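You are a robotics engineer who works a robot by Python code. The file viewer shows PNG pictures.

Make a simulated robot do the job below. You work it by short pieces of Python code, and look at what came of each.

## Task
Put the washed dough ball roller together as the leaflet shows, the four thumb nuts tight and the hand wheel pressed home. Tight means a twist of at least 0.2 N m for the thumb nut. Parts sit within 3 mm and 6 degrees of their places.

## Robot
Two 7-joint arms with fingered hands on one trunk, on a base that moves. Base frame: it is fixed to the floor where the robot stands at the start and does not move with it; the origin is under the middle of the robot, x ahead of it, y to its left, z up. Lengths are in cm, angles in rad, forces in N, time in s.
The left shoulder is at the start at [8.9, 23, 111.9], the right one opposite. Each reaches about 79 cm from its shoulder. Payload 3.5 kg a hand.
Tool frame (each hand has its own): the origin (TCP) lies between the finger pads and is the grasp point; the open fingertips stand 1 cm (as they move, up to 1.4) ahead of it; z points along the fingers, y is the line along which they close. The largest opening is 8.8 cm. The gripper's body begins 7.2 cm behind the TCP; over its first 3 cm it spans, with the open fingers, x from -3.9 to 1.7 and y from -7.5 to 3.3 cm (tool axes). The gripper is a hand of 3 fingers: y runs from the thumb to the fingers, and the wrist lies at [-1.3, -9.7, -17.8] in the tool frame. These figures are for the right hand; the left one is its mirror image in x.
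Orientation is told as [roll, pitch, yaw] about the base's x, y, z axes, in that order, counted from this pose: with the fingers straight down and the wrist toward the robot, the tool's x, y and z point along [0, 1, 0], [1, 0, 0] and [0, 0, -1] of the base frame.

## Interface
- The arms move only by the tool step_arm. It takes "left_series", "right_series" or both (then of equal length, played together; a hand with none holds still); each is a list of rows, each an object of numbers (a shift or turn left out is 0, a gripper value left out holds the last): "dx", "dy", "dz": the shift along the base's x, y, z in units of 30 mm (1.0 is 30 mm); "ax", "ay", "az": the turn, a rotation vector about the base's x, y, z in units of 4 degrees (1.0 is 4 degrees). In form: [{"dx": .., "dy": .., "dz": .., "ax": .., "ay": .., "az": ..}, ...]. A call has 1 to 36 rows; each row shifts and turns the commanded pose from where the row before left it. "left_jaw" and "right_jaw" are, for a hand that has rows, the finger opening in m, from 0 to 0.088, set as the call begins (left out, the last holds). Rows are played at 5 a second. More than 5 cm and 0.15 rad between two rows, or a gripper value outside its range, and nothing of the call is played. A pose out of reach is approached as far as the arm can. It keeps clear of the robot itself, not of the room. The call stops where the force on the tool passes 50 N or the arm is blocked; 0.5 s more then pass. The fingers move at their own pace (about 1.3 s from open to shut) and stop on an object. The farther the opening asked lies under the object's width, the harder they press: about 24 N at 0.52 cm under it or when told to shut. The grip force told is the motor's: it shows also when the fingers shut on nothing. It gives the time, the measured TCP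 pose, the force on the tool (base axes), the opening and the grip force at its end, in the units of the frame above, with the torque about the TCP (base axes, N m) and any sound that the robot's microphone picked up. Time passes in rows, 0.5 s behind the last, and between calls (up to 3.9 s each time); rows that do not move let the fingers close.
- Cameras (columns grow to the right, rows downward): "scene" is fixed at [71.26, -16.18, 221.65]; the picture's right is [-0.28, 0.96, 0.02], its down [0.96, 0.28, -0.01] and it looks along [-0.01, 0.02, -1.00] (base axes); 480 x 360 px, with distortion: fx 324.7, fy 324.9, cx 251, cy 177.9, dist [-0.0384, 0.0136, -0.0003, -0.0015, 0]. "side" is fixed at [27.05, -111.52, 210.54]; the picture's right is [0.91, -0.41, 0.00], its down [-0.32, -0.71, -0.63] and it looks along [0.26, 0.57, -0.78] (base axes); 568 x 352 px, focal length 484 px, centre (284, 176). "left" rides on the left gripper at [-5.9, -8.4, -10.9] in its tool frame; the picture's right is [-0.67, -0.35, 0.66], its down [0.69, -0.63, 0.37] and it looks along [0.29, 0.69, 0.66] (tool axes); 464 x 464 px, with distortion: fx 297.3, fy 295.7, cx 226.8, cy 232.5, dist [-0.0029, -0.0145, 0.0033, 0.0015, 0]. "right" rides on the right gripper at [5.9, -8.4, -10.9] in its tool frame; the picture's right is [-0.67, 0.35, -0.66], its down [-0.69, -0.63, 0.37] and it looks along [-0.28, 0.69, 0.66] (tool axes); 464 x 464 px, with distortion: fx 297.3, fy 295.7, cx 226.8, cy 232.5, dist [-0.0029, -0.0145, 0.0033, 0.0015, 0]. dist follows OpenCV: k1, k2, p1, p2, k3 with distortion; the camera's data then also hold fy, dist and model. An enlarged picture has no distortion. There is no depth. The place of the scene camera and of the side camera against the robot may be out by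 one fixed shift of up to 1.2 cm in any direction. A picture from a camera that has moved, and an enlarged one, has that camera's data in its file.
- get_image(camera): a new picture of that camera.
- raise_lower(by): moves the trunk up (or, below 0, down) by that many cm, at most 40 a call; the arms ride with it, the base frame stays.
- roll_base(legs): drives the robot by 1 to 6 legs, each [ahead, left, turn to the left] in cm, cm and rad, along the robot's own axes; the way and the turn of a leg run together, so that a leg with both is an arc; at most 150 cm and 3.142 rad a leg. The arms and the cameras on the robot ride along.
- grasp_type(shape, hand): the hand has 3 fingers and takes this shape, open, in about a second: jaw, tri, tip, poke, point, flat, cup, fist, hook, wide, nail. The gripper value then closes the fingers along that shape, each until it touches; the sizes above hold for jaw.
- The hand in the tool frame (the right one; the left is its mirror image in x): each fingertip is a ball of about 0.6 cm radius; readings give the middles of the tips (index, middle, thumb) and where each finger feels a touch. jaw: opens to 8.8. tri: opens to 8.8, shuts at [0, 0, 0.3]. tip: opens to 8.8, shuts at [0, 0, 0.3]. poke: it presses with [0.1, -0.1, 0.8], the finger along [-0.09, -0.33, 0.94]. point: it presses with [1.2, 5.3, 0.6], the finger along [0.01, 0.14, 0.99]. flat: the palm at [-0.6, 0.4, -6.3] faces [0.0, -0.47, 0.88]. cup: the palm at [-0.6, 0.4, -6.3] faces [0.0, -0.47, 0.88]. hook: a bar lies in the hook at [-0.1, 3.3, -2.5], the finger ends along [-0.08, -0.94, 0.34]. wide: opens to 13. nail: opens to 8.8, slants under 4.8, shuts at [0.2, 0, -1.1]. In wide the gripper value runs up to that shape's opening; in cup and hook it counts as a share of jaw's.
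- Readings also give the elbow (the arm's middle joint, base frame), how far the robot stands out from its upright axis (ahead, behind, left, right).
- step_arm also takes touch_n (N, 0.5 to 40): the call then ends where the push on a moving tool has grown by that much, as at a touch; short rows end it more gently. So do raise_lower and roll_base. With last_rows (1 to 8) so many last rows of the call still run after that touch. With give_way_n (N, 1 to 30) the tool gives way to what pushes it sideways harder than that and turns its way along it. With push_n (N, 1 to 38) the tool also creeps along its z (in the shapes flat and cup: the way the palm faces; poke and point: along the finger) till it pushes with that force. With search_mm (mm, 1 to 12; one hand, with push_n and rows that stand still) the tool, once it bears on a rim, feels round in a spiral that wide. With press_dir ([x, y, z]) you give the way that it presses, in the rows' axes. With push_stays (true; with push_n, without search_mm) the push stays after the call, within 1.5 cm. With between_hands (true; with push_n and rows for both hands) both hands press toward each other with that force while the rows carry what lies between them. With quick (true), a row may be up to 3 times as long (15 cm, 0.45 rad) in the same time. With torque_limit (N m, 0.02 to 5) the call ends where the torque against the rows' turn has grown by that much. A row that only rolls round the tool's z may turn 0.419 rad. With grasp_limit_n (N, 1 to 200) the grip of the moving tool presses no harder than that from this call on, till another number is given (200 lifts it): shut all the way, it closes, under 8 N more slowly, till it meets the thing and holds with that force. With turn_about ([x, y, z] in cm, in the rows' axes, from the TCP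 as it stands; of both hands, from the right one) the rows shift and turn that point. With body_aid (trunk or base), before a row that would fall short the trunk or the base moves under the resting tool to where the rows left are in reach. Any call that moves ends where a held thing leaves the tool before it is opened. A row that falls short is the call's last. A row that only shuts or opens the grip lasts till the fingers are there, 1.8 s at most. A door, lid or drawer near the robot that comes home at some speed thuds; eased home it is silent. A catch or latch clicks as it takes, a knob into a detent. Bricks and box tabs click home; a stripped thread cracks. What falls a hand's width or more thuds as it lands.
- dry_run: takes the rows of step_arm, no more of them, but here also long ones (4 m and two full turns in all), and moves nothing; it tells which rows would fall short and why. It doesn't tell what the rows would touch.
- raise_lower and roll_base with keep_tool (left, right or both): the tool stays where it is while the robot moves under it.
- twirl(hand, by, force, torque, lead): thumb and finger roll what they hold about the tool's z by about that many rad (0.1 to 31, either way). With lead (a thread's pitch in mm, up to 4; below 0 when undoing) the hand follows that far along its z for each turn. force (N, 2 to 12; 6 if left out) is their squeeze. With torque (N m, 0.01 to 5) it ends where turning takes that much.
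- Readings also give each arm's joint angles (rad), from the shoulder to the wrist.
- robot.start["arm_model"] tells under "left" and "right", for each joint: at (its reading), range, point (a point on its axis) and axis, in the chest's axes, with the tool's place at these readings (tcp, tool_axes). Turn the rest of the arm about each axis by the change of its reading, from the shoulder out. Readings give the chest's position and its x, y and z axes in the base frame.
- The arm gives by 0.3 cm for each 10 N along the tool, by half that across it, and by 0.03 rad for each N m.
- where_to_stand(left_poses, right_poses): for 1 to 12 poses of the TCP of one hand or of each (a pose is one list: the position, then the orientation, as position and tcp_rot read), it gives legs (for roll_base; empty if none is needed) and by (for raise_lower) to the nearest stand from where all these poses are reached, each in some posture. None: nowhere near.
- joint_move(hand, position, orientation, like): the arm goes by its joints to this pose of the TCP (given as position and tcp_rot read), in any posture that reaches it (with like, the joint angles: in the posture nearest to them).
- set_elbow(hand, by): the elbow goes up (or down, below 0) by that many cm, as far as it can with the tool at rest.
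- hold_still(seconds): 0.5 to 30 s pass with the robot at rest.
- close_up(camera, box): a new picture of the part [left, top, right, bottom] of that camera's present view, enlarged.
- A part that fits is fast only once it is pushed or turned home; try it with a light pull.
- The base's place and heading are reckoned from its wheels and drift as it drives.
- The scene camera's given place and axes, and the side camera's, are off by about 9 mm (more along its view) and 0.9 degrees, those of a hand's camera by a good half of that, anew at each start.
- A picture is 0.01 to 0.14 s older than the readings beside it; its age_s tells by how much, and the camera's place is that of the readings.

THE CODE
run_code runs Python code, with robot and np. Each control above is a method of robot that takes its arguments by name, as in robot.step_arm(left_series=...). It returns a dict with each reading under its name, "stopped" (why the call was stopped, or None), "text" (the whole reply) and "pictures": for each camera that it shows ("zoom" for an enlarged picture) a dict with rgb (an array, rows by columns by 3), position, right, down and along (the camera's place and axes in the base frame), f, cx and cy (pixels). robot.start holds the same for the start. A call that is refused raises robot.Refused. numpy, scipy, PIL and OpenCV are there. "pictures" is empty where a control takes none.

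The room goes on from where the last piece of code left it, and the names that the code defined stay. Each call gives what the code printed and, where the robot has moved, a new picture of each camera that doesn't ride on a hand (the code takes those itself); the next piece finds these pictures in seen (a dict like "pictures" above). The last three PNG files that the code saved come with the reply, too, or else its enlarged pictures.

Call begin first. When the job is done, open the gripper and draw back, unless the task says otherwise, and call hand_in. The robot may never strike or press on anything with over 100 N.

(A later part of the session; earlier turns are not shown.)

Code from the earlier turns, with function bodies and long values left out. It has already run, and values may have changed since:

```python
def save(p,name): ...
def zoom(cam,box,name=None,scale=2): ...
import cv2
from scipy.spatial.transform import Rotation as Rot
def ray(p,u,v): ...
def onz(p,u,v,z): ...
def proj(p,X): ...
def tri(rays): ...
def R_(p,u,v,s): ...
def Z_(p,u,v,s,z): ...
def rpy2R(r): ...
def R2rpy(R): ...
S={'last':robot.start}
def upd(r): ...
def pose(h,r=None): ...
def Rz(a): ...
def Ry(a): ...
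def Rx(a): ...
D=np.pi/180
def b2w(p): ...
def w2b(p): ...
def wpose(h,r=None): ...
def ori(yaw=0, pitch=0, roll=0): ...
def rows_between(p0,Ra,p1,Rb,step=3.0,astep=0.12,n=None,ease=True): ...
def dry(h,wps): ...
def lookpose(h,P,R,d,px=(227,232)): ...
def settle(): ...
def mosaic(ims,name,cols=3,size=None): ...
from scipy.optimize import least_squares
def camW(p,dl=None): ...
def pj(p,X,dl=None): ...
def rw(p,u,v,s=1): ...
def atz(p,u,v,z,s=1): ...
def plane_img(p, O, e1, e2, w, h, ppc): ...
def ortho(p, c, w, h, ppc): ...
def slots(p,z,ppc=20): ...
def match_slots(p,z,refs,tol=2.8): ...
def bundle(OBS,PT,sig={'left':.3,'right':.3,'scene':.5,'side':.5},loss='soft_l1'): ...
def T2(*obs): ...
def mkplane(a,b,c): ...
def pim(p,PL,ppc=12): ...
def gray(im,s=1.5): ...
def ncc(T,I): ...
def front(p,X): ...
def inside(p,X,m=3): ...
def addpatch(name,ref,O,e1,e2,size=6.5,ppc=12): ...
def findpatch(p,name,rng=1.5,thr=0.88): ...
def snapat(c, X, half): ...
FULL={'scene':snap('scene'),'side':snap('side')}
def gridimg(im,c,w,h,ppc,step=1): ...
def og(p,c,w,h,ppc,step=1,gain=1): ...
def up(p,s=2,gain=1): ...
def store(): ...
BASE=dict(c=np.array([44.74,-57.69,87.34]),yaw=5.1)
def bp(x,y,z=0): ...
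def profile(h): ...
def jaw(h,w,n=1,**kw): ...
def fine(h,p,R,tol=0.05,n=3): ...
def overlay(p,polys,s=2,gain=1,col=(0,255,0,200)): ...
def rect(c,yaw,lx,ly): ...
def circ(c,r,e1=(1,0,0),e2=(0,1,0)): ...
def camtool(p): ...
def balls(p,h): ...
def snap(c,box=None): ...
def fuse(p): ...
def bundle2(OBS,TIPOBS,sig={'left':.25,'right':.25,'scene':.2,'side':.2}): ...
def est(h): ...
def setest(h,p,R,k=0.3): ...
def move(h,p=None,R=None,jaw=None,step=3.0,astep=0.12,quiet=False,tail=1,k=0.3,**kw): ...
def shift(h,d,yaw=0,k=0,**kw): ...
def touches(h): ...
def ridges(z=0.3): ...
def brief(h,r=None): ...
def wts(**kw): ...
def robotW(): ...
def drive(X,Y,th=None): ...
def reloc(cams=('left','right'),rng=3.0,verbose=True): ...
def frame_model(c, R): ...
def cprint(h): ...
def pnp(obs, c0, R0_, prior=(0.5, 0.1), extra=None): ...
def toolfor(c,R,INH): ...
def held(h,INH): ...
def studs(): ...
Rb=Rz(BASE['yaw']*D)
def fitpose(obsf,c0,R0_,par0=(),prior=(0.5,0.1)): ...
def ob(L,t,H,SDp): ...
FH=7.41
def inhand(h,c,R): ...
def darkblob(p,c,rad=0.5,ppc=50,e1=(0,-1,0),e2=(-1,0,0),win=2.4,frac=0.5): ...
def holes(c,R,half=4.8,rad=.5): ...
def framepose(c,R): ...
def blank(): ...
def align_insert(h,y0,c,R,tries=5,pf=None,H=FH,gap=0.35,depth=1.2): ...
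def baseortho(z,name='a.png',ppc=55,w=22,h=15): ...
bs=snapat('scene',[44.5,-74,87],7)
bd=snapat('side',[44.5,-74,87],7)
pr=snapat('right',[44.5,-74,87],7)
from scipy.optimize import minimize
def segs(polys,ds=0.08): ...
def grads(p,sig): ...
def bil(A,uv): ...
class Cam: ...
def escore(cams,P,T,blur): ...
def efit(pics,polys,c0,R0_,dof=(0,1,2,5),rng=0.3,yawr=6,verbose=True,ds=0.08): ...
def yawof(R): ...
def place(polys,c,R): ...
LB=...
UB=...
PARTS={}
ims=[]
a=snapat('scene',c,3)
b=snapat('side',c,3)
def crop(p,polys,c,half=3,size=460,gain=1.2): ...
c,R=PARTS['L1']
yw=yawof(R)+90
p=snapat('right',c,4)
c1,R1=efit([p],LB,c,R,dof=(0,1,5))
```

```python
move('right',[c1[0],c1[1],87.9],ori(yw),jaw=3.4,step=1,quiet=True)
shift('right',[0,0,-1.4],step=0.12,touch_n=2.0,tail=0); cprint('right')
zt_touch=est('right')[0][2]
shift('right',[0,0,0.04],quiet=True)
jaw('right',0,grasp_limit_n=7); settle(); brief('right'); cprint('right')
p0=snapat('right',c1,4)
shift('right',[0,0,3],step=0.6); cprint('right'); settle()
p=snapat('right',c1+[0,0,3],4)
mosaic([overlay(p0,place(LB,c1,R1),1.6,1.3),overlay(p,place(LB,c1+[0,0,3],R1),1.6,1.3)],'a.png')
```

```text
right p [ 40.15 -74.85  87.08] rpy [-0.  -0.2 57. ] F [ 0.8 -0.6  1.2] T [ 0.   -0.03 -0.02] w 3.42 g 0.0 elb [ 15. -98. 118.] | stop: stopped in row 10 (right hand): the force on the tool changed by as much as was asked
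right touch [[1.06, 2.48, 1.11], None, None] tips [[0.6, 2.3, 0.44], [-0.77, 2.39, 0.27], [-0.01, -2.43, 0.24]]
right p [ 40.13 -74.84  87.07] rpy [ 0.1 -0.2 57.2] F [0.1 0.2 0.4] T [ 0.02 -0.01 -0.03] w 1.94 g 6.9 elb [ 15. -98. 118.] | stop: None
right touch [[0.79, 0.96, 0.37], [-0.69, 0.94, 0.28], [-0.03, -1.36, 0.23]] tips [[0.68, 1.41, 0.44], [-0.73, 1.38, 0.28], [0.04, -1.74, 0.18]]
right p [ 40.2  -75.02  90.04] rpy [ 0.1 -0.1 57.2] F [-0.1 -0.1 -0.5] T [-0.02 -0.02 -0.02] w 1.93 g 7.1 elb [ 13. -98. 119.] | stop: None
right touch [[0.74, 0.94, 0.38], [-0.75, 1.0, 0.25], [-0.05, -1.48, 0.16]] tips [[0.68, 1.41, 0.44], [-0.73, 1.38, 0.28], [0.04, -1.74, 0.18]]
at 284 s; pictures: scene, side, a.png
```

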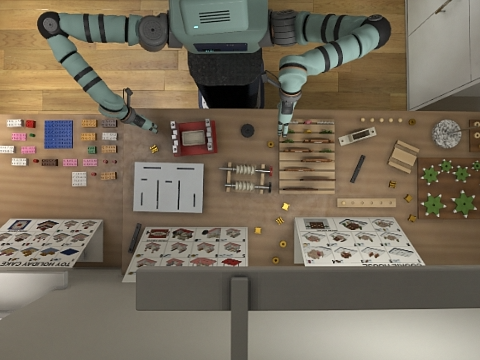

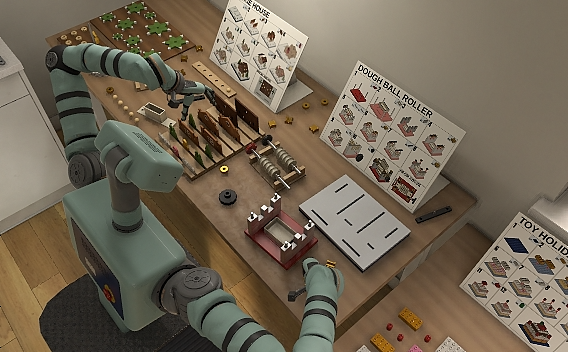

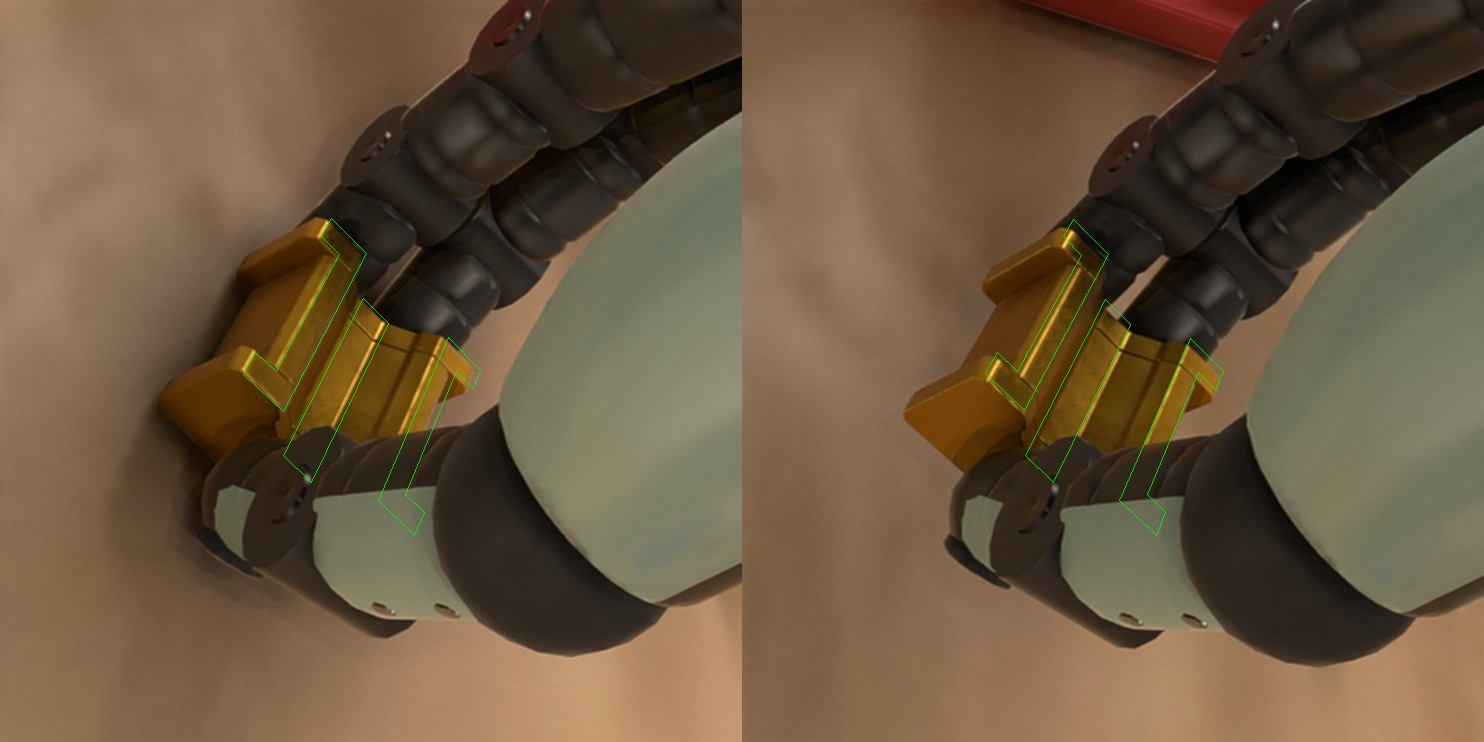

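```python
def bear_vis(sx,upper=False,sy=-1):
    # edges seen by a camera on the side sx of x and sy of y
    E=[]
    if upper: E+=[[(x,y,0) for x,y in[(0.2,-1.2),(1.3,-1.2),(1.3,-.9),(1,-.9),(1,.9),(1.3,.9),(1.3,1.2),(-1.3,1.2),(-1.3,.9),(-1,.9),(-1,0)]]]
    else:
        E+=[[(x,y,0) for x,y in[(0.72,1.2),(1.3,1.2),(1.3,.9),(1.0,.9),(1.0,-.9),(1.3,-.9),(1.3,-1.2),(0.72,-1.2),(0.72,1.2)]],[(-x,y,0) for x,y in[(.72,0),(0.72,1.2),(1.3,1.2),(1.3,.9),(1.0,.9),(1.0,0)]]]
        E+=[[(.72,1.2,0),(.22,1.2,-.55),(-.22,1.2,-.55),(-.72,1.2,0)]]
    E+=[[(1.3,-1.2,0),(1.3,-1.2,-1.5),(0.7,-1.2,-1.5)],[(1.3,-.9,0),(1.3,-.9,-1.4)],[(1.3,1.2,0),(1.3,1.2,-1.5),(1.3,.9,-1.45),(1.3,.9,0)],[(1,-.3,-1.5),(1,.9,-1.5)]]
    return [[(x*sx,-y*sy,z) for x,y,z in L] for L in E]
def frame_top():
    E=[]
    for a,b in[(-6.1,-3.27),(-.73,.73),(3.27,6.1)]: E.append([(a,-.77,0),(b,-.77,0),(b,.77,0),(a,.77,0),(a,-.77,0)])
    return E
cb,Rbb=efit([p],bear_vis(-1),c1+[0,0,3],R1,dof=(0,1,3,4,5),rng=.2)
P,R=camtool(p); INH=(R.T@(cb-P),R.T@Rbb); print(INH)
shift('right',[0,0,12],quiet=True)
Ro=ori(-35,-10); q=lookpose('left',bp(-2,-6.8,8),Ro,29,(330,190)); print(q,dry('left',[(q,Ro)]).split('\n')[0])
move('left',q,Ro)
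P,R=toolfor(bp(-2,-6.78,FH+8),Rb,INH); move('right',P,R,quiet=True)
P,R=toolfor(bp(-2,-6.78,FH+2.2),Rb,INH); move('right',P,R,step=1.5); settle()
cb,Rbb=held('right',INH)
pr=snapat('right',cb-[0,0,1.5],5); pl=snapat('left',cb-[0,0,1.5],5)
M=place(bear_vis(-1),cb,Rbb)+place(frame_top(),bp(0,-6.78,FH),Rb)+studs()
overlay(pr,M,2,1.3).save('a.png'); overlay(pl,M,2,1.3).save('b.png')
```

```text
efit [ 40.18 -75.09  90.4 ] yaw -33.7 shift [-0.04 -0.07  0.  ] rot [-0.1  1.3 -0.6] score 0.66
(array([ 0.038, -0.182, -0.384]), array([[-1.   , -0.016, -0.016],
       [-0.016,  1.   ,  0.016],
       [ 0.016,  0.016, -1.   ]]))
[ 38.041 -52.235 105.212] every row is in reach
left p [ 38.03 -52.12 105.1 ] rpy [  0.1  -9.7 -35.4] F [-0.2 -0.2  0.5] T [-0.   -0.01 -0.01] w 8.35 g 0.0 elb [ 32. -17. 131.] | stop: None
right p [ 43.55 -64.65  96.64] rpy [-1.1 -0.9 96. ] F [ 0.5 -0.6 -0.6] T [-0.   -0.01 -0.02] w 1.9 g 7.0 elb [ 25. -95. 118.] | stop: None
at 292 s; pictures: scene, side, a.png, b.png
```

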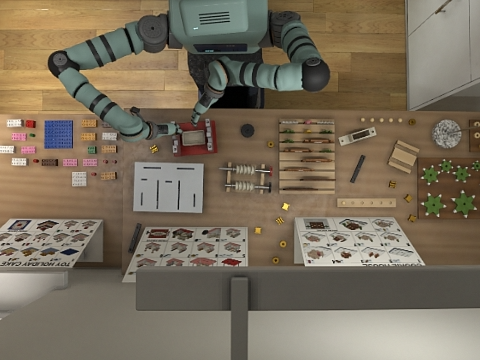

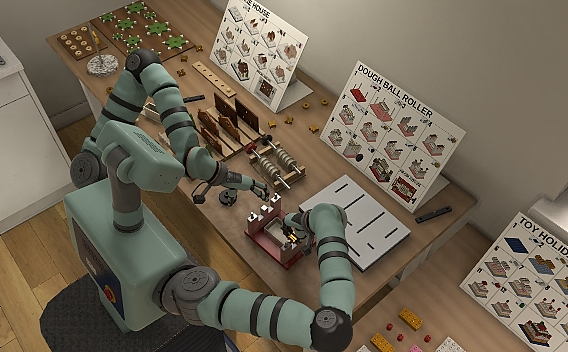

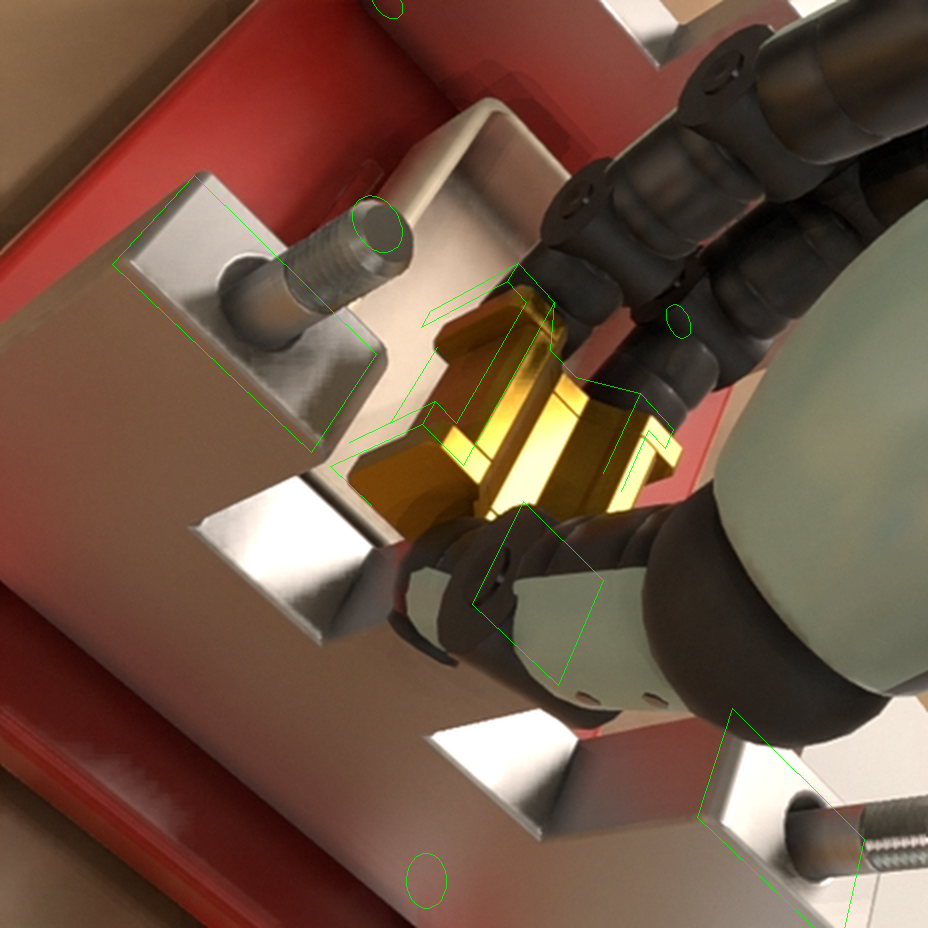

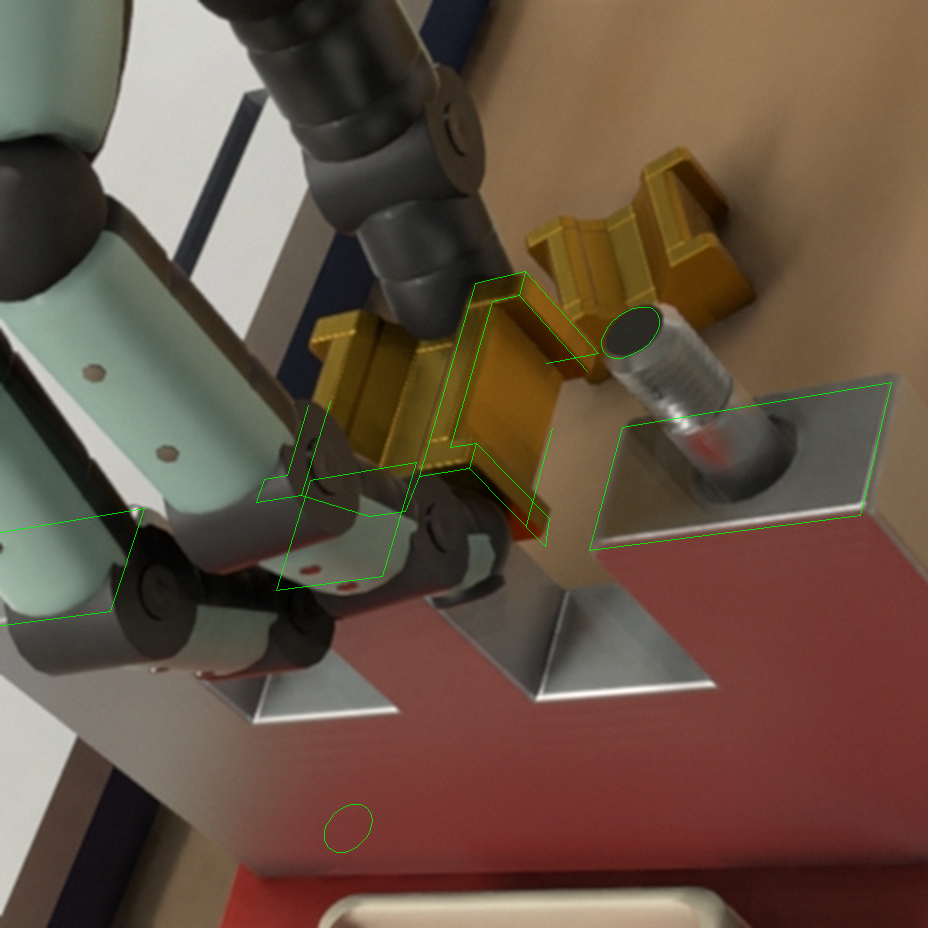

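```python
FY={-1:(-0.04,-6.77,0.0),1:(0.02,6.79,0.6)}   # frames' x, y, yaw in the base
def fpose(side): x,y,a=FY[side]; return bp(x,y,FH),Rz((BASE['yaw']+a)*D)
def frame_vis(sy):
    E=[[(a,-.77,0),(b,-.77,0),(b,.77,0),(a,.77,0),(a,-.77,0)] for a,b in[(-6.1,-3.27),(3.27,6.1)]]
    for x in(-2,2): E.append([(x-1.1,sy*.8,-1),(x-1.1,sy*.8,-3.05),(x+1.1,sy*.8,-3.05),(x+1.1,sy*.8,-1.5)])
    E.append([(-6.1,sy*.8,0),(-6.1,sy*.8,-3)])
    return E
def register(p,side,at,polys=None,verbose=True):
    c,R=fpose(side); o,_=camW(p); sy=np.sign((R.T@(o-c))[1])
    W_=place(polys or frame_vis(sy),c,R); loc=[np.array(L)-at for L in W_]
    c1,_=efit([p],loc,at,np.eye(3),dof=(0,1),rng=0.3,verbose=False); d=c1-at
    if verbose: print('reg',p['cam'],np.round(d,2))
    p['t']=p['t']-d; return d
def fit_two(items,c0,R0_,dof=(0,1,2,3,4,5),rng=0.3,verbose=True,wrot=0.0):
    # items: (picture, polylines); each picture has its own visible edges
    data=[(Cam(p,c0),)+segs(M) for p,M in items]; c0=np.array(c0,float); L=max(1.0,max(np.abs(d[1][:,:2]).max() for d in data)); dof=list(dof)
    def full(y): x=np.zeros(6); x[dof]=y; return x
    def ps_(x): return c0+x[:3],Rot.from_rotvec(x[3:]/L).as_matrix()@R0_
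    def f(x,b): c,R=ps_(x); return -np.mean([escore([cm],c+P@R.T,T@R.T,b) for cm,P,T in data])+wrot*(x[3:]**2).sum()
    g=np.arange(-rng,rng+.01,0.1); gz=g if 2 in dof else [0]
    cand=sorted([(f(np.array([a,b,z,0,0,0]),0.06),a,b,z) for a in g for b in g for z in gz])[:3]; best=None
    for _,a,b,z in cand:
        y=np.array([a,b,z,0,0,0])[dof]
        for bl,st in[(0.06,0.08),(0.025,0.04),(0.025,0.02)]:
            s=minimize(lambda y:f(full(y),bl),y,method='Nelder-Mead',options=dict(initial_simplex=np.vstack([y,y+st*np.eye(len(y))]),xatol=0.003,fatol=1e-4)); y=s.x
        if best is None or s.fun<best.fun: best=s
    x=full(best.x); c,R=ps_(x)
    if verbose: print('fit shift',np.round(x[:3],2),'rot',np.round(x[3:]/L/D,1),'score',round(-best.fun,2))
    return c,R
def relto(c,R,side):
    cf,Rf=fpose(side); return Rf.T@(c-cf),Rot.from_matrix(Rf.T@R).as_euler('xyz')/D
def measure_bearing(cb,Rbb,side,upper=False,pics=None,name='a.png',cams=('right','left'),dof=(0,1,2,3,4,5)):
    pics=pics or [snapat(h,cb-[0,0,1.5],5.5) for h in cams]; items=[]
    for p in pics:
        if p['cam'] in('left','right'): register(p,side,cb-[0,0,2])
        v=Rbb.T@(camW(p)[0]-cb); items.append((p,bear_vis(np.sign(v[0]),upper,np.sign(v[1]))))
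    c,R=fit_two(items,cb,Rbb,dof=dof,wrot=0.5); print('rel',*relto(c,R,side))
    cf,Rf=fpose(side)
    mosaic([crop(p,place(M,c,R)+place(frame_vis(np.sign((Rf.T@(camW(p)[0]-cf))[1])),cf,Rf),c-[0,0,1.5],4,700,1.3) for p,M in items],name)
    return c,R
c2,R2=measure_bearing(cb,Rbb,-1,pics=[pr,pl])
```

```text
reg right [0.12 0.2  0.  ]
reg left [-0.01 -0.08  0.  ]
fit shift [ 0.18 -0.08 -0.16] rot [0.1 2.5 0.3] score 0.68
rel [-1.757 -0.148  2.07 ] [0.286 2.4   0.255]
at 292 s; pictures: a.png
```

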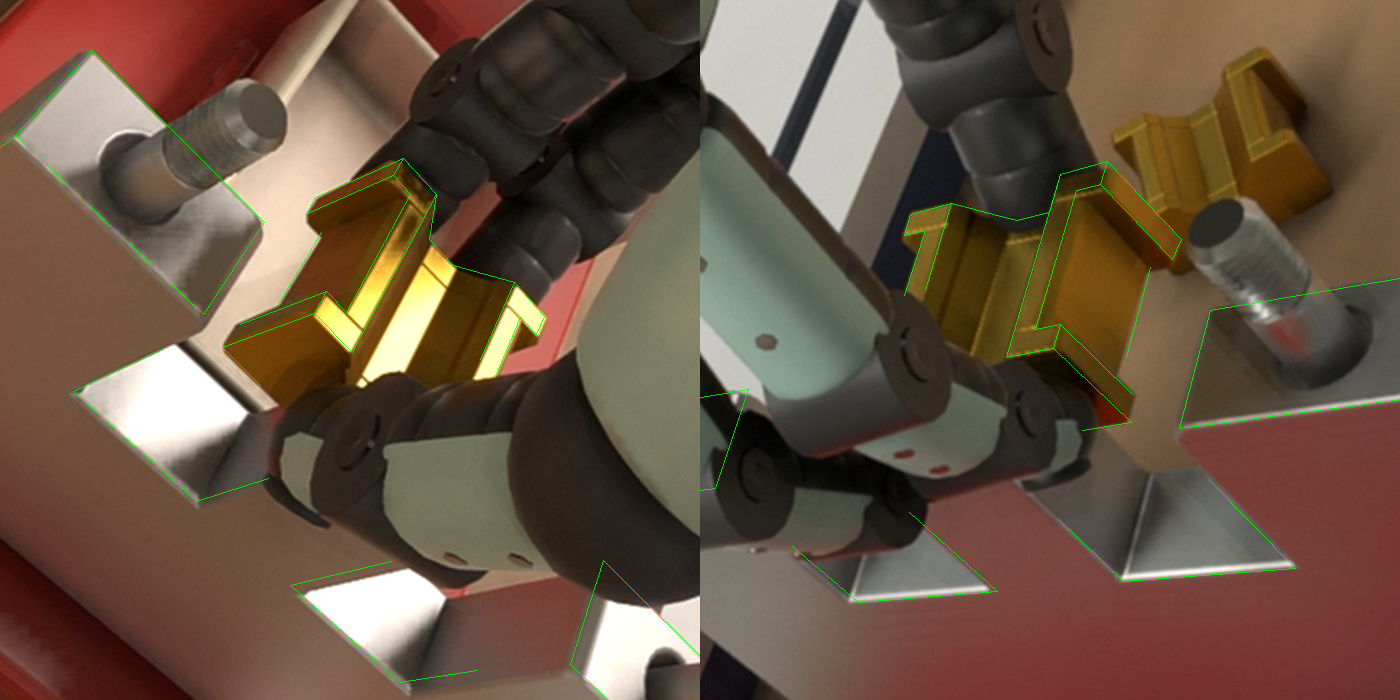

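```python
def goto_rel(h,c,R,side,xyz,**kw):
    cf,Rf=fpose(side); I=inhand(h,c,R); tgt=cf+Rf@np.array(xyz,float); P,Q=toolfor(tgt,Rf,I); kw.setdefault('quiet',True); move(h,P,Q,step=.5,k=0,**kw); settle(); return tgt,Rf
c2,R2=goto_rel('right',c2,R2,-1,(-2,0,1.85))
c2,R2=measure_bearing(c2,R2,-1)
rel,_=relto(c2,R2,-1)
if np.hypot(rel[0]+2,rel[1])>0.06: c2,R2=goto_rel('right',c2,R2,-1,(-2,0,1.8)); rel[2]=1.8
z0=est('right')[0][2]
shift('right',[0,0,-(rel[2]+1.55+0.3)],step=0.15,touch_n=2.5,tail=0); print('top rel',rel[2]+est('right')[0][2]-z0); cprint('right')
cf,Rf=fpose(-1); cb=cf+Rf@[-2,0,rel[2]+est('right')[0][2]-z0]
mosaic([crop(snapat(h,cb,5),place(LB,cb,Rf),cb,4,600,1.3) for h in('right','left')],'b.png')
```

```text
reg right [0.07 0.16 0.  ]
reg left [-0.01 -0.1   0.  ]
fit shift [0.   0.1  0.07] rot [-0.3 -1.2  2. ] score 0.64
rel [-1.99   0.103  1.921] [-0.445 -1.191  1.974]
right p [ 43.33 -64.69  93.08] rpy [-2.1 -0.9 93.9] F [0.4 0.5 0.7] T [ 0.02 -0.02  0.04] w 1.92 g 7.5 elb [ 26. -95. 117.] | stop: stopped in row 24 (right hand): the force on the tool changed by as much as was asked
top rel -1.346113473713487
right touch [[0.67, 0.89, 0.27], [-0.83, 0.87, 0.3], [-0.04, -1.36, 0.23]] tips [[0.76, 1.23, 0.34], [-0.8, 1.33, 0.32], [-0.04, -1.77, 0.19]]
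at 299 s; pictures: scene, side, a.png, b.png
```

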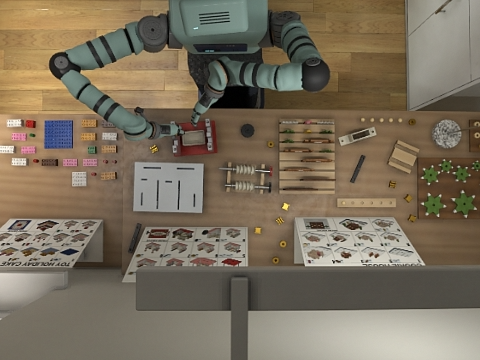

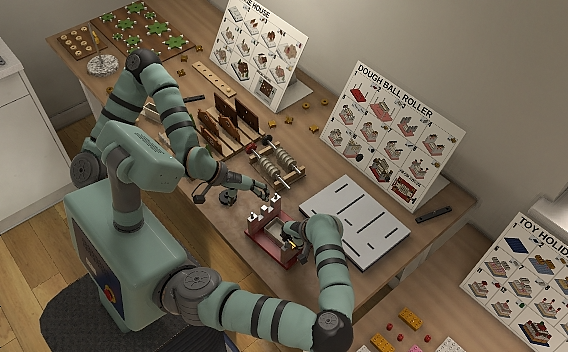

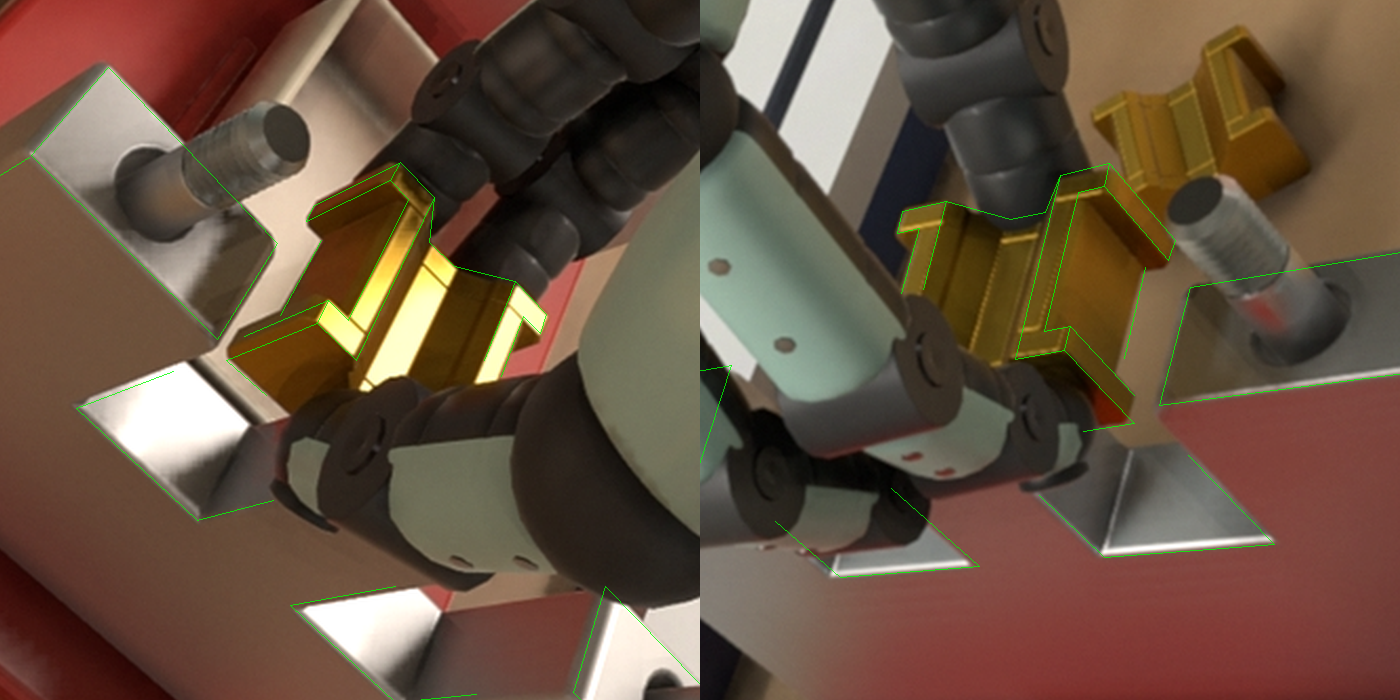

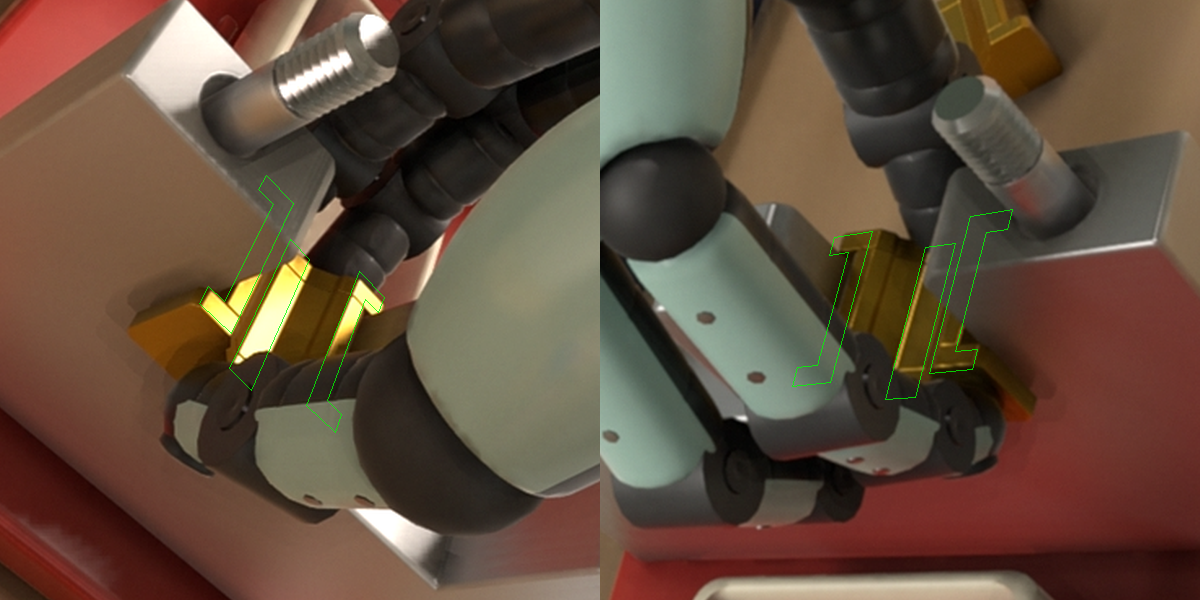

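```python
jaw('right',3.4); shift('right',[0,0,10],step=1,touch_n=4)
def pick_bearing(h,nm,yw,upper=False,zg=None,zsafe=101,force=7):
    c,R=PARTS[nm]; M=UB if upper else LB
    R=Rz((yw-90)*D)
    t=dry(h,[([c[0],c[1],zsafe],ori(yw)),([c[0],c[1],87.1],ori(yw))]).split('\n')[0]
    if 'every row' not in t: print(t); return None
    move(h,[c[0],c[1],zsafe],ori(yw),jaw=3.9,quiet=True); move(h,[c[0],c[1],90],ori(yw),step=2,touch_n=5,quiet=True); settle()
    if S['last']['stopped']: return None
    p=snapat(h,c,4); sx=-1 if h=='right' else 1
    c=np.array([c[0],c[1],87.42]); c1,R1=fit_two([(p,bear_vis(sx,upper))],c,R,dof=(0,1,5),rng=.5)
    P,Q=camtool(p); dlt=est(h)[0]-P
    move(h,[c1[0]+dlt[0]*.5,c1[1]+dlt[1]*.5,87.9],ori(yw),jaw=3.4,step=1,quiet=True,touch_n=3)
    if S['last']['stopped']: cprint(h); return None
    shift(h,[0,0,-1.3],step=0.12,touch_n=2.0,tail=0,quiet=True); z=est(h)[0][2]
    shift(h,[0,0,0.04 if zg is None else zg],quiet=True); zt=est(h)[0][2]-z+1.11
    jaw(h,0,grasp_limit_n=force); settle(); cprint(h)
    shift(h,[0,0,3],step=0.6); settle()
    p2=snapat(h,est(h)[0],4); P,Q=camtool(p2)
    cb,Rbb=fit_two([(p2,bear_vis(sx,upper))],P+[0,0,1.47-zt]-Q[:,1]*.15,R1,dof=(0,1,3,4,5),rng=.3,wrot=.5)
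    I=(Q.T@(cb-P),Q.T@Rbb); print('in hand',I[0])
    mosaic([crop(p,place(bear_vis(sx,upper),c1,R1),c1,3.5,500,1.3),crop(p2,place(bear_vis(sx,upper),cb,Rbb),cb,3.5,500,1.3)],'c.png')
    return I
INH=pick_bearing('right','L2',yawof(PARTS['L2'][1])+90,zsafe=103)
```

```text
right p [ 43.18 -64.59 102.96] rpy [-2.1 -0.9 93.8] F [0.  0.4 0. ] T [-0.03  0.01 -0.02] w 3.36 g 0.1 elb [ 24. -95. 120.] | stop: None
right hand would fall short: row 2, 3 (row 2: joint 5 at its end (1 is at the shoulder); short by 5.1 cm and 0.209 rad; another posture of the arm reaches the last pose; with body_aid the robot looks for a place from which the rows are in reach)
at 305 s; pictures: scene, side
```

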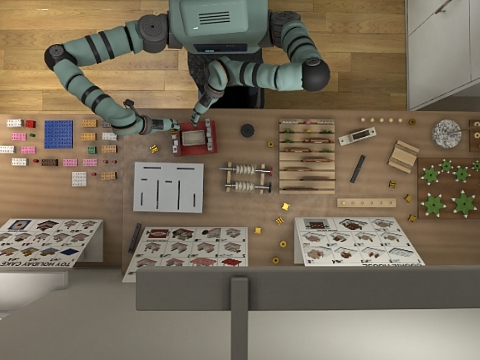

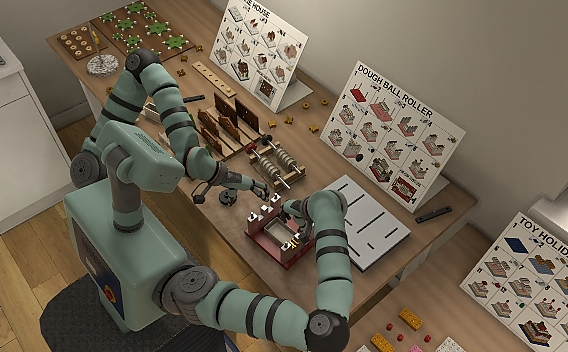

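```python
AM=robot.start['arm_model']
def fk(h,q,r=None):
    r=r or S['last']; m=AM[h]; Rc=np.array(r['chest axes']).T; pc=np.array(r['chest position'])
    R=np.eye(3); t=np.zeros(3); pts_=[]
    for i in range(7):
        a=np.array(m['axis'][i]); a=a/np.linalg.norm(a); p=np.array(m['point'][i]); pts_.append(R@p+t)
        Ri=Rot.from_rotvec(a*(q[i]-m['at'][i])).as_matrix(); t=t+R@(p-Ri@p); R=R@Ri
    P=R@np.array(m['tcp'])+t; Q=R@np.array(m['tool_axes']).T
    return pc+Rc@P,Rc@Q,[pc+Rc@x for x in pts_]
print(np.array(S['last']['chest axes']))
for h in('left','right'):
    P,Q,pp=fk(h,S['last'][h+'_joint angles']); print(h,S['last'][h+'_joint angles'],P,pose(h)[0],R2rpy(Q),S['last'][h+'_tcp_rot'],pp[3],S['last'][h+'_elbow'])
```

```text
[[ 0.934  0.292 -0.207]
 [-0.298  0.955  0.001]
 [ 0.198  0.061  0.978]]
left [2.447, 0.785, -1.564, 2.304, 1.562, -1.206, 2.002] [ 51.142 -39.45  105.231] [ 51.36 -39.44 105.13] [ 0.006 -0.172 -0.341] [0.002, -0.17, -0.338] [ 36.714  -7.606 131.696] [36.5, -7.72, 131.51]
right [1.81, 1.623, -1.342, 2.094, 2.724, -1.274, -0.52] [ 59.647 -49.906 103.267] [ 59.82 -49.96 102.96] [-0.041 -0.014  1.92 ] [-0.037, -0.015, 1.918] [ 50.015 -84.381 119.866] [50.03, -84.54, 119.82]
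at 305 s; pictures: none, as the robot has not moved
```

```python
def ik(h,p,R,q0=None,r=None,margin=0.03,w=0.02):
    m=AM[h]; lo,hi=np.array(m['range']).T; q0=np.array(S['last'][h+'_joint angles']) if q0 is None else np.array(q0)
    pb=w2b(p); Rb_=Rz(-S['a'])@R; q0=np.clip(q0,lo+margin+1e-3,hi-margin-1e-3)
    def res(q):
        P,Q,_=fk(h,q,r); return np.concatenate([P-pb,20*Rot.from_matrix(Q@Rb_.T).as_rotvec(),w*(q-q0)])
    s=least_squares(res,q0,bounds=(lo+margin,hi-margin)); e=np.linalg.norm(res(s.x)[:6])
    return s.x,e,b2w(fk(h,s.x,r)[2][3])
def iks(h,p,R,n=25,seed=0):
    lo,hi=np.array(AM[h]['range']).T; rs=np.random.RandomState(seed); out=[]
    for i in range(n):
        q,e,el=ik(h,p,R,None if i==0 else rs.uniform(lo,hi))
        if e<0.1 and all(np.abs(q-o[0]).max()>0.4 for o in out): out.append((q,el,np.minimum(q-lo,hi-q).min()))
    for q,el,mg in out: print(np.round(q,2),'elbow',np.round(el),'margin',round(mg,2))
    return out
c,R=PARTS['L2']
o=iks('right',[c[0],c[1],87.1],ori(119.2)); print()
o=iks('right',[c[0],c[1],103],ori(119.2))
print(dry('right',[([c[0],c[1],103],ori(95)),([c[0],c[1],96],ori(105)),([c[0],c[1],91],ori(119.2)),([c[0],c[1],87.1],ori(119.2))]))
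```

```text
[ 1.44  1.38 -1.41  1.57  2.82 -1.61 -1.25] elbow [ 30. -93. 112.] margin 0.04
[ 1.12  1.3  -0.93  1.56 -1.57  1.82  0.96] elbow [ 29. -94. 107.] margin 0.95
[ 1.68  1.38 -1.76  1.57 -1.09  1.49  0.87] elbow [ 30. -92. 116.] margin 0.8
[ 1.98  0.    2.21  1.56  0.47  2.48 -1.02] elbow [ 40. -59. 113.] margin 0.36
[ 0.92  1.15 -0.55  1.55  2.66 -2.09 -0.8 ] elbow [ 29. -93. 102.] margin 0.2
[ 1.95 -0.02  2.16  1.56 -0.64 -2.56 -2.16] elbow [ 40. -59. 112.] margin 0.3
[ 0.79  0.82 -0.09  1.54 -2.8   2.83  0.44] elbow [ 29. -88.  94.] margin 0.03
[ 2.16  0.2   2.54  1.55 -1.29 -2.01 -2.45] elbow [ 40. -62. 119.] margin 0.03
[ 2.16  0.2   2.54  1.55  0.52  2.01 -0.64] elbow [ 40. -62. 119.] margin 0.03
[ 0.8   0.89 -0.16  1.54  2.76 -2.63 -0.35] elbow [ 29. -89.  95.] margin 0.1

[ 1.42  1.38 -0.87  1.52 -1.61  2.2   0.95] elbow [ 30. -93. 114.] margin 0.66
[ 1.97  1.47 -1.68  1.53 -1.2   1.91  0.88] elbow [ 28. -92. 121.] margin 0.89
[ 2.44  0.24  2.4   1.51  0.08  2.43 -0.78] elbow [ 36. -62. 128.] margin 0.17
[ 2.36  0.16  2.25  1.52 -0.89 -2.69 -1.91] elbow [ 37. -60. 125.] margin 0.18
[-0.71  2.54  0.72  1.33 -2.76 -1.86 -1.35] elbow [ 27. -87. 126.] margin 0.03
[ 1.15  1.1  -0.27  1.5  -2.38  2.83  0.66] elbow [ 32. -91. 105.] margin 0.03
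[ 2.32  0.13  2.2   1.52 -0.12  2.83 -1.2 ] elbow [ 38. -60. 124.] margin 0.03
[ 2.51  0.34  2.54  1.51 -1.43 -2.24 -2.1 ] elbow [ 35. -64. 130.] margin 0.03
[-0.71  2.54  0.72  1.33 -0.79  1.86  0.61] elbow [ 27. -87. 126.] margin 0.03
every row is in reach
right fingertips at the last pose, as now bent (base frame): [[66.3, -56.5, 86.8], [67.4, -55.4, 86.7], [70.1, -59.3, 86.9]]
at 305 s; pictures: scene, side
```

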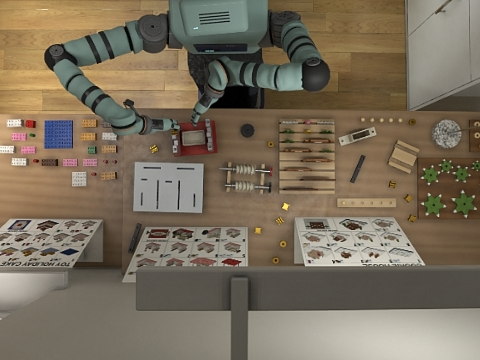

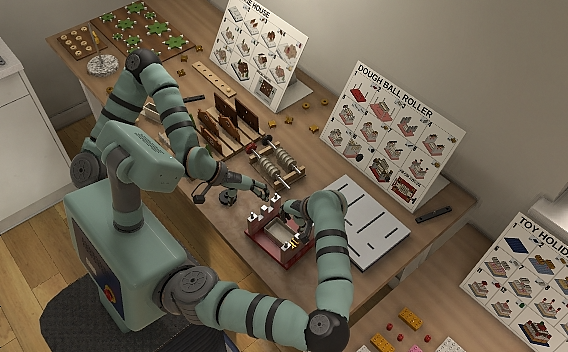

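```python
move('right',[c[0],c[1],103],ori(95),quiet=True); move('right',[c[0],c[1],96],ori(105),quiet=True,touch_n=5); move('right',[c[0],c[1],91],ori(119.2),touch_n=5)
INH=pick_bearing('right','L2',119.2,zsafe=91)
```

```text
right p [ 49.23 -74.2   90.98] rpy [  0.1  -0.1 119.2] F [0.4 0.6 0.4] T [0.01 0.04 0.  ] w 3.36 g 0.0 elb [ 29. -94. 108.] | stop: None
fit shift [ 0.12 -0.13  0.  ] rot [0.  0.  0.4] score 0.58
right p [ 49.22 -74.46  87.08] rpy [ -0.2   0.1 119.2] F [-0.  -0.8 -0.2] T [ 0.    0.   -0.01] w 3.56 g 0.1 elb [ 28. -94. 106.] | stop: stopped in row 9 (right hand): the force on the tool changed by as much as was asked
right touch [[0.74, 1.09, 0.33], [-0.7, 0.97, 0.23], [0.02, -1.34, 0.2]] tips [[0.71, 1.53, 0.33], [-0.66, 1.48, 0.32], [0.05, -1.65, 0.23]]
right p [ 49.35 -74.39  89.98] rpy [ -0.2   0.2 119.2] F [-0.5 -0.8 -0.8] T [ 0.   -0.03  0.02] w 2.05 g 7.2 elb [ 29. -94. 108.] | stop: None
fit shift [-0.12  0.1   0.  ] rot [-1.6  1.9 -2. ] score 0.74
in hand [ 0.053 -0.007 -0.321]
at 322 s; pictures: scene, side, c.png
```

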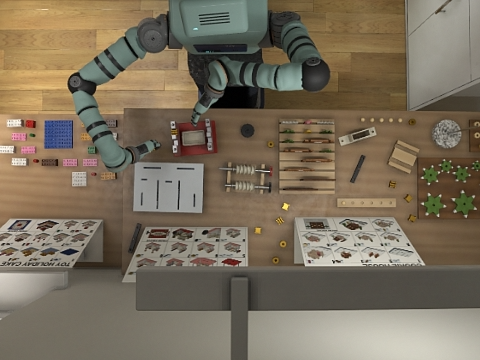

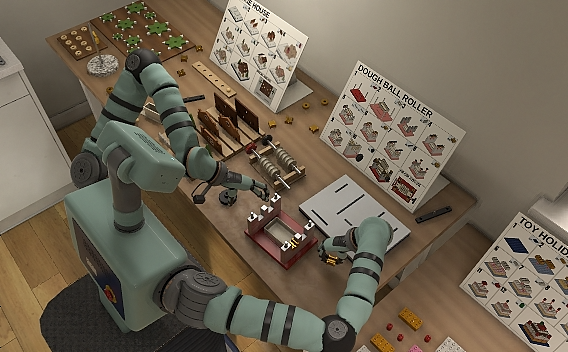

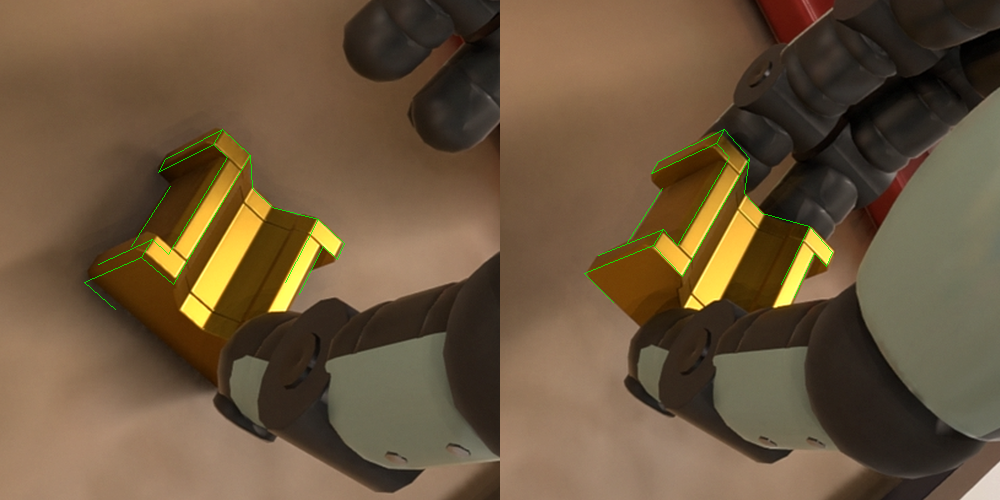

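```python
def hover_bearing(h,I,side,x,upper=False,cams=('right','left')):
    cf,Rf=fpose(side); Rt=Rf if (Rf@I[1].T)[:,1]@est(h)[1][:,1]>-0.3 else Rf@Rz(np.pi)
    P,R=toolfor(cf+Rf@[x,0,8],Rt,I); move(h,P,R,quiet=True)
    P,R=toolfor(cf+Rf@[x,0,2.2],Rt,I); move(h,P,R,step=1.5,touch_n=4); settle()
    c,R=held(h,I)
    if Rt is not Rf: R=R@Rz(np.pi)
    return measure_bearing(c,R,side,upper,cams=cams)
def insert_bearing(h,c,R,side,x,upper=False,cams=('right','left'),final=None):
    c,R=goto_rel(h,c,R,side,(x,0,1.9))
    c,R=measure_bearing(c,R,side,upper,cams=cams)
    rel,ang=relto(c,R,side)
    if np.hypot(rel[0]-x,rel[1])>0.3: print('large error'); return None
    if np.hypot(rel[0]-x,rel[1])>0.06:
        cf,Rf=fpose(side); shift(h,Rf@[0.8*(x-rel[0]),-0.8*rel[1],0],quiet=True)
    z0=est(h)[0][2]; tgt=(-1.85 if not upper else -0.3) if final is None else final
    shift(h,[0,0,tgt-rel[2]],step=0.15,touch_n=2.5,tail=0); top=rel[2]+est(h)[0][2]-z0; print('top rel',round(top,2)); cprint(h)
    cf,Rf=fpose(side); cb=cf+Rf@[x,0,top]
    mosaic([crop(snapat(k,cb,5),place(UB if upper else LB,cb,Rf),cb,4,600,1.3) for k in cams],'b.png')
    return top
move('right',[49.3,-74.4,92],ori(100),quiet=True); move('right',[49.3,-74.4,102],ori(95),quiet=True)
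c2,R2=hover_bearing('right',INH,-1,2)
top=insert_bearing('right',c2,R2,-1,2)
```

```text
right p [ 47.49 -64.31  96.5 ] rpy [-2.5 -0.2 96.7] F [ 0.7  0.6 -0.9] T [ 0.   -0.03 -0.01] w 1.96 g 7.1 elb [ 29. -94. 110.] | stop: None
reg right [0.18 0.07 0.  ]
reg left [ 0.06 -0.12  0.  ]
fit shift [ 0.08 -0.   -0.1 ] rot [-1.6  1.9  2.4] score 0.58
rel [ 2.099 -0.002  2.071] [-1.365  2.106  2.324]
reg right [0.08 0.18 0.  ]
reg left [ 0.09 -0.13  0.  ]
fit shift [ 0.05 -0.01  0.01] rot [ 0.4 -0.3 -1.3] score 0.65
rel [ 2.045 -0.016  1.915] [ 0.411 -0.285 -1.279]
right p [ 47.34 -64.15  92.93] rpy [-4.4 -1.5 94.4] F [ 0.6 -1.   0.4] T [-0.01  0.01  0.03] w 1.92 g 6.7 elb [ 28. -95. 109.] | stop: stopped in row 26 (right hand): the force on the tool changed by as much as was asked
top rel -1.56
right touch [[0.7, 0.97, 0.29], [-0.82, 1.02, 0.34], [0.06, -1.3, 0.23]] tips [[0.68, 1.44, 0.25], [-0.83, 1.37, 0.42], [-0.04, -1.83, 0.24]]
at 336 s; pictures: scene, side, a.png, b.png
```

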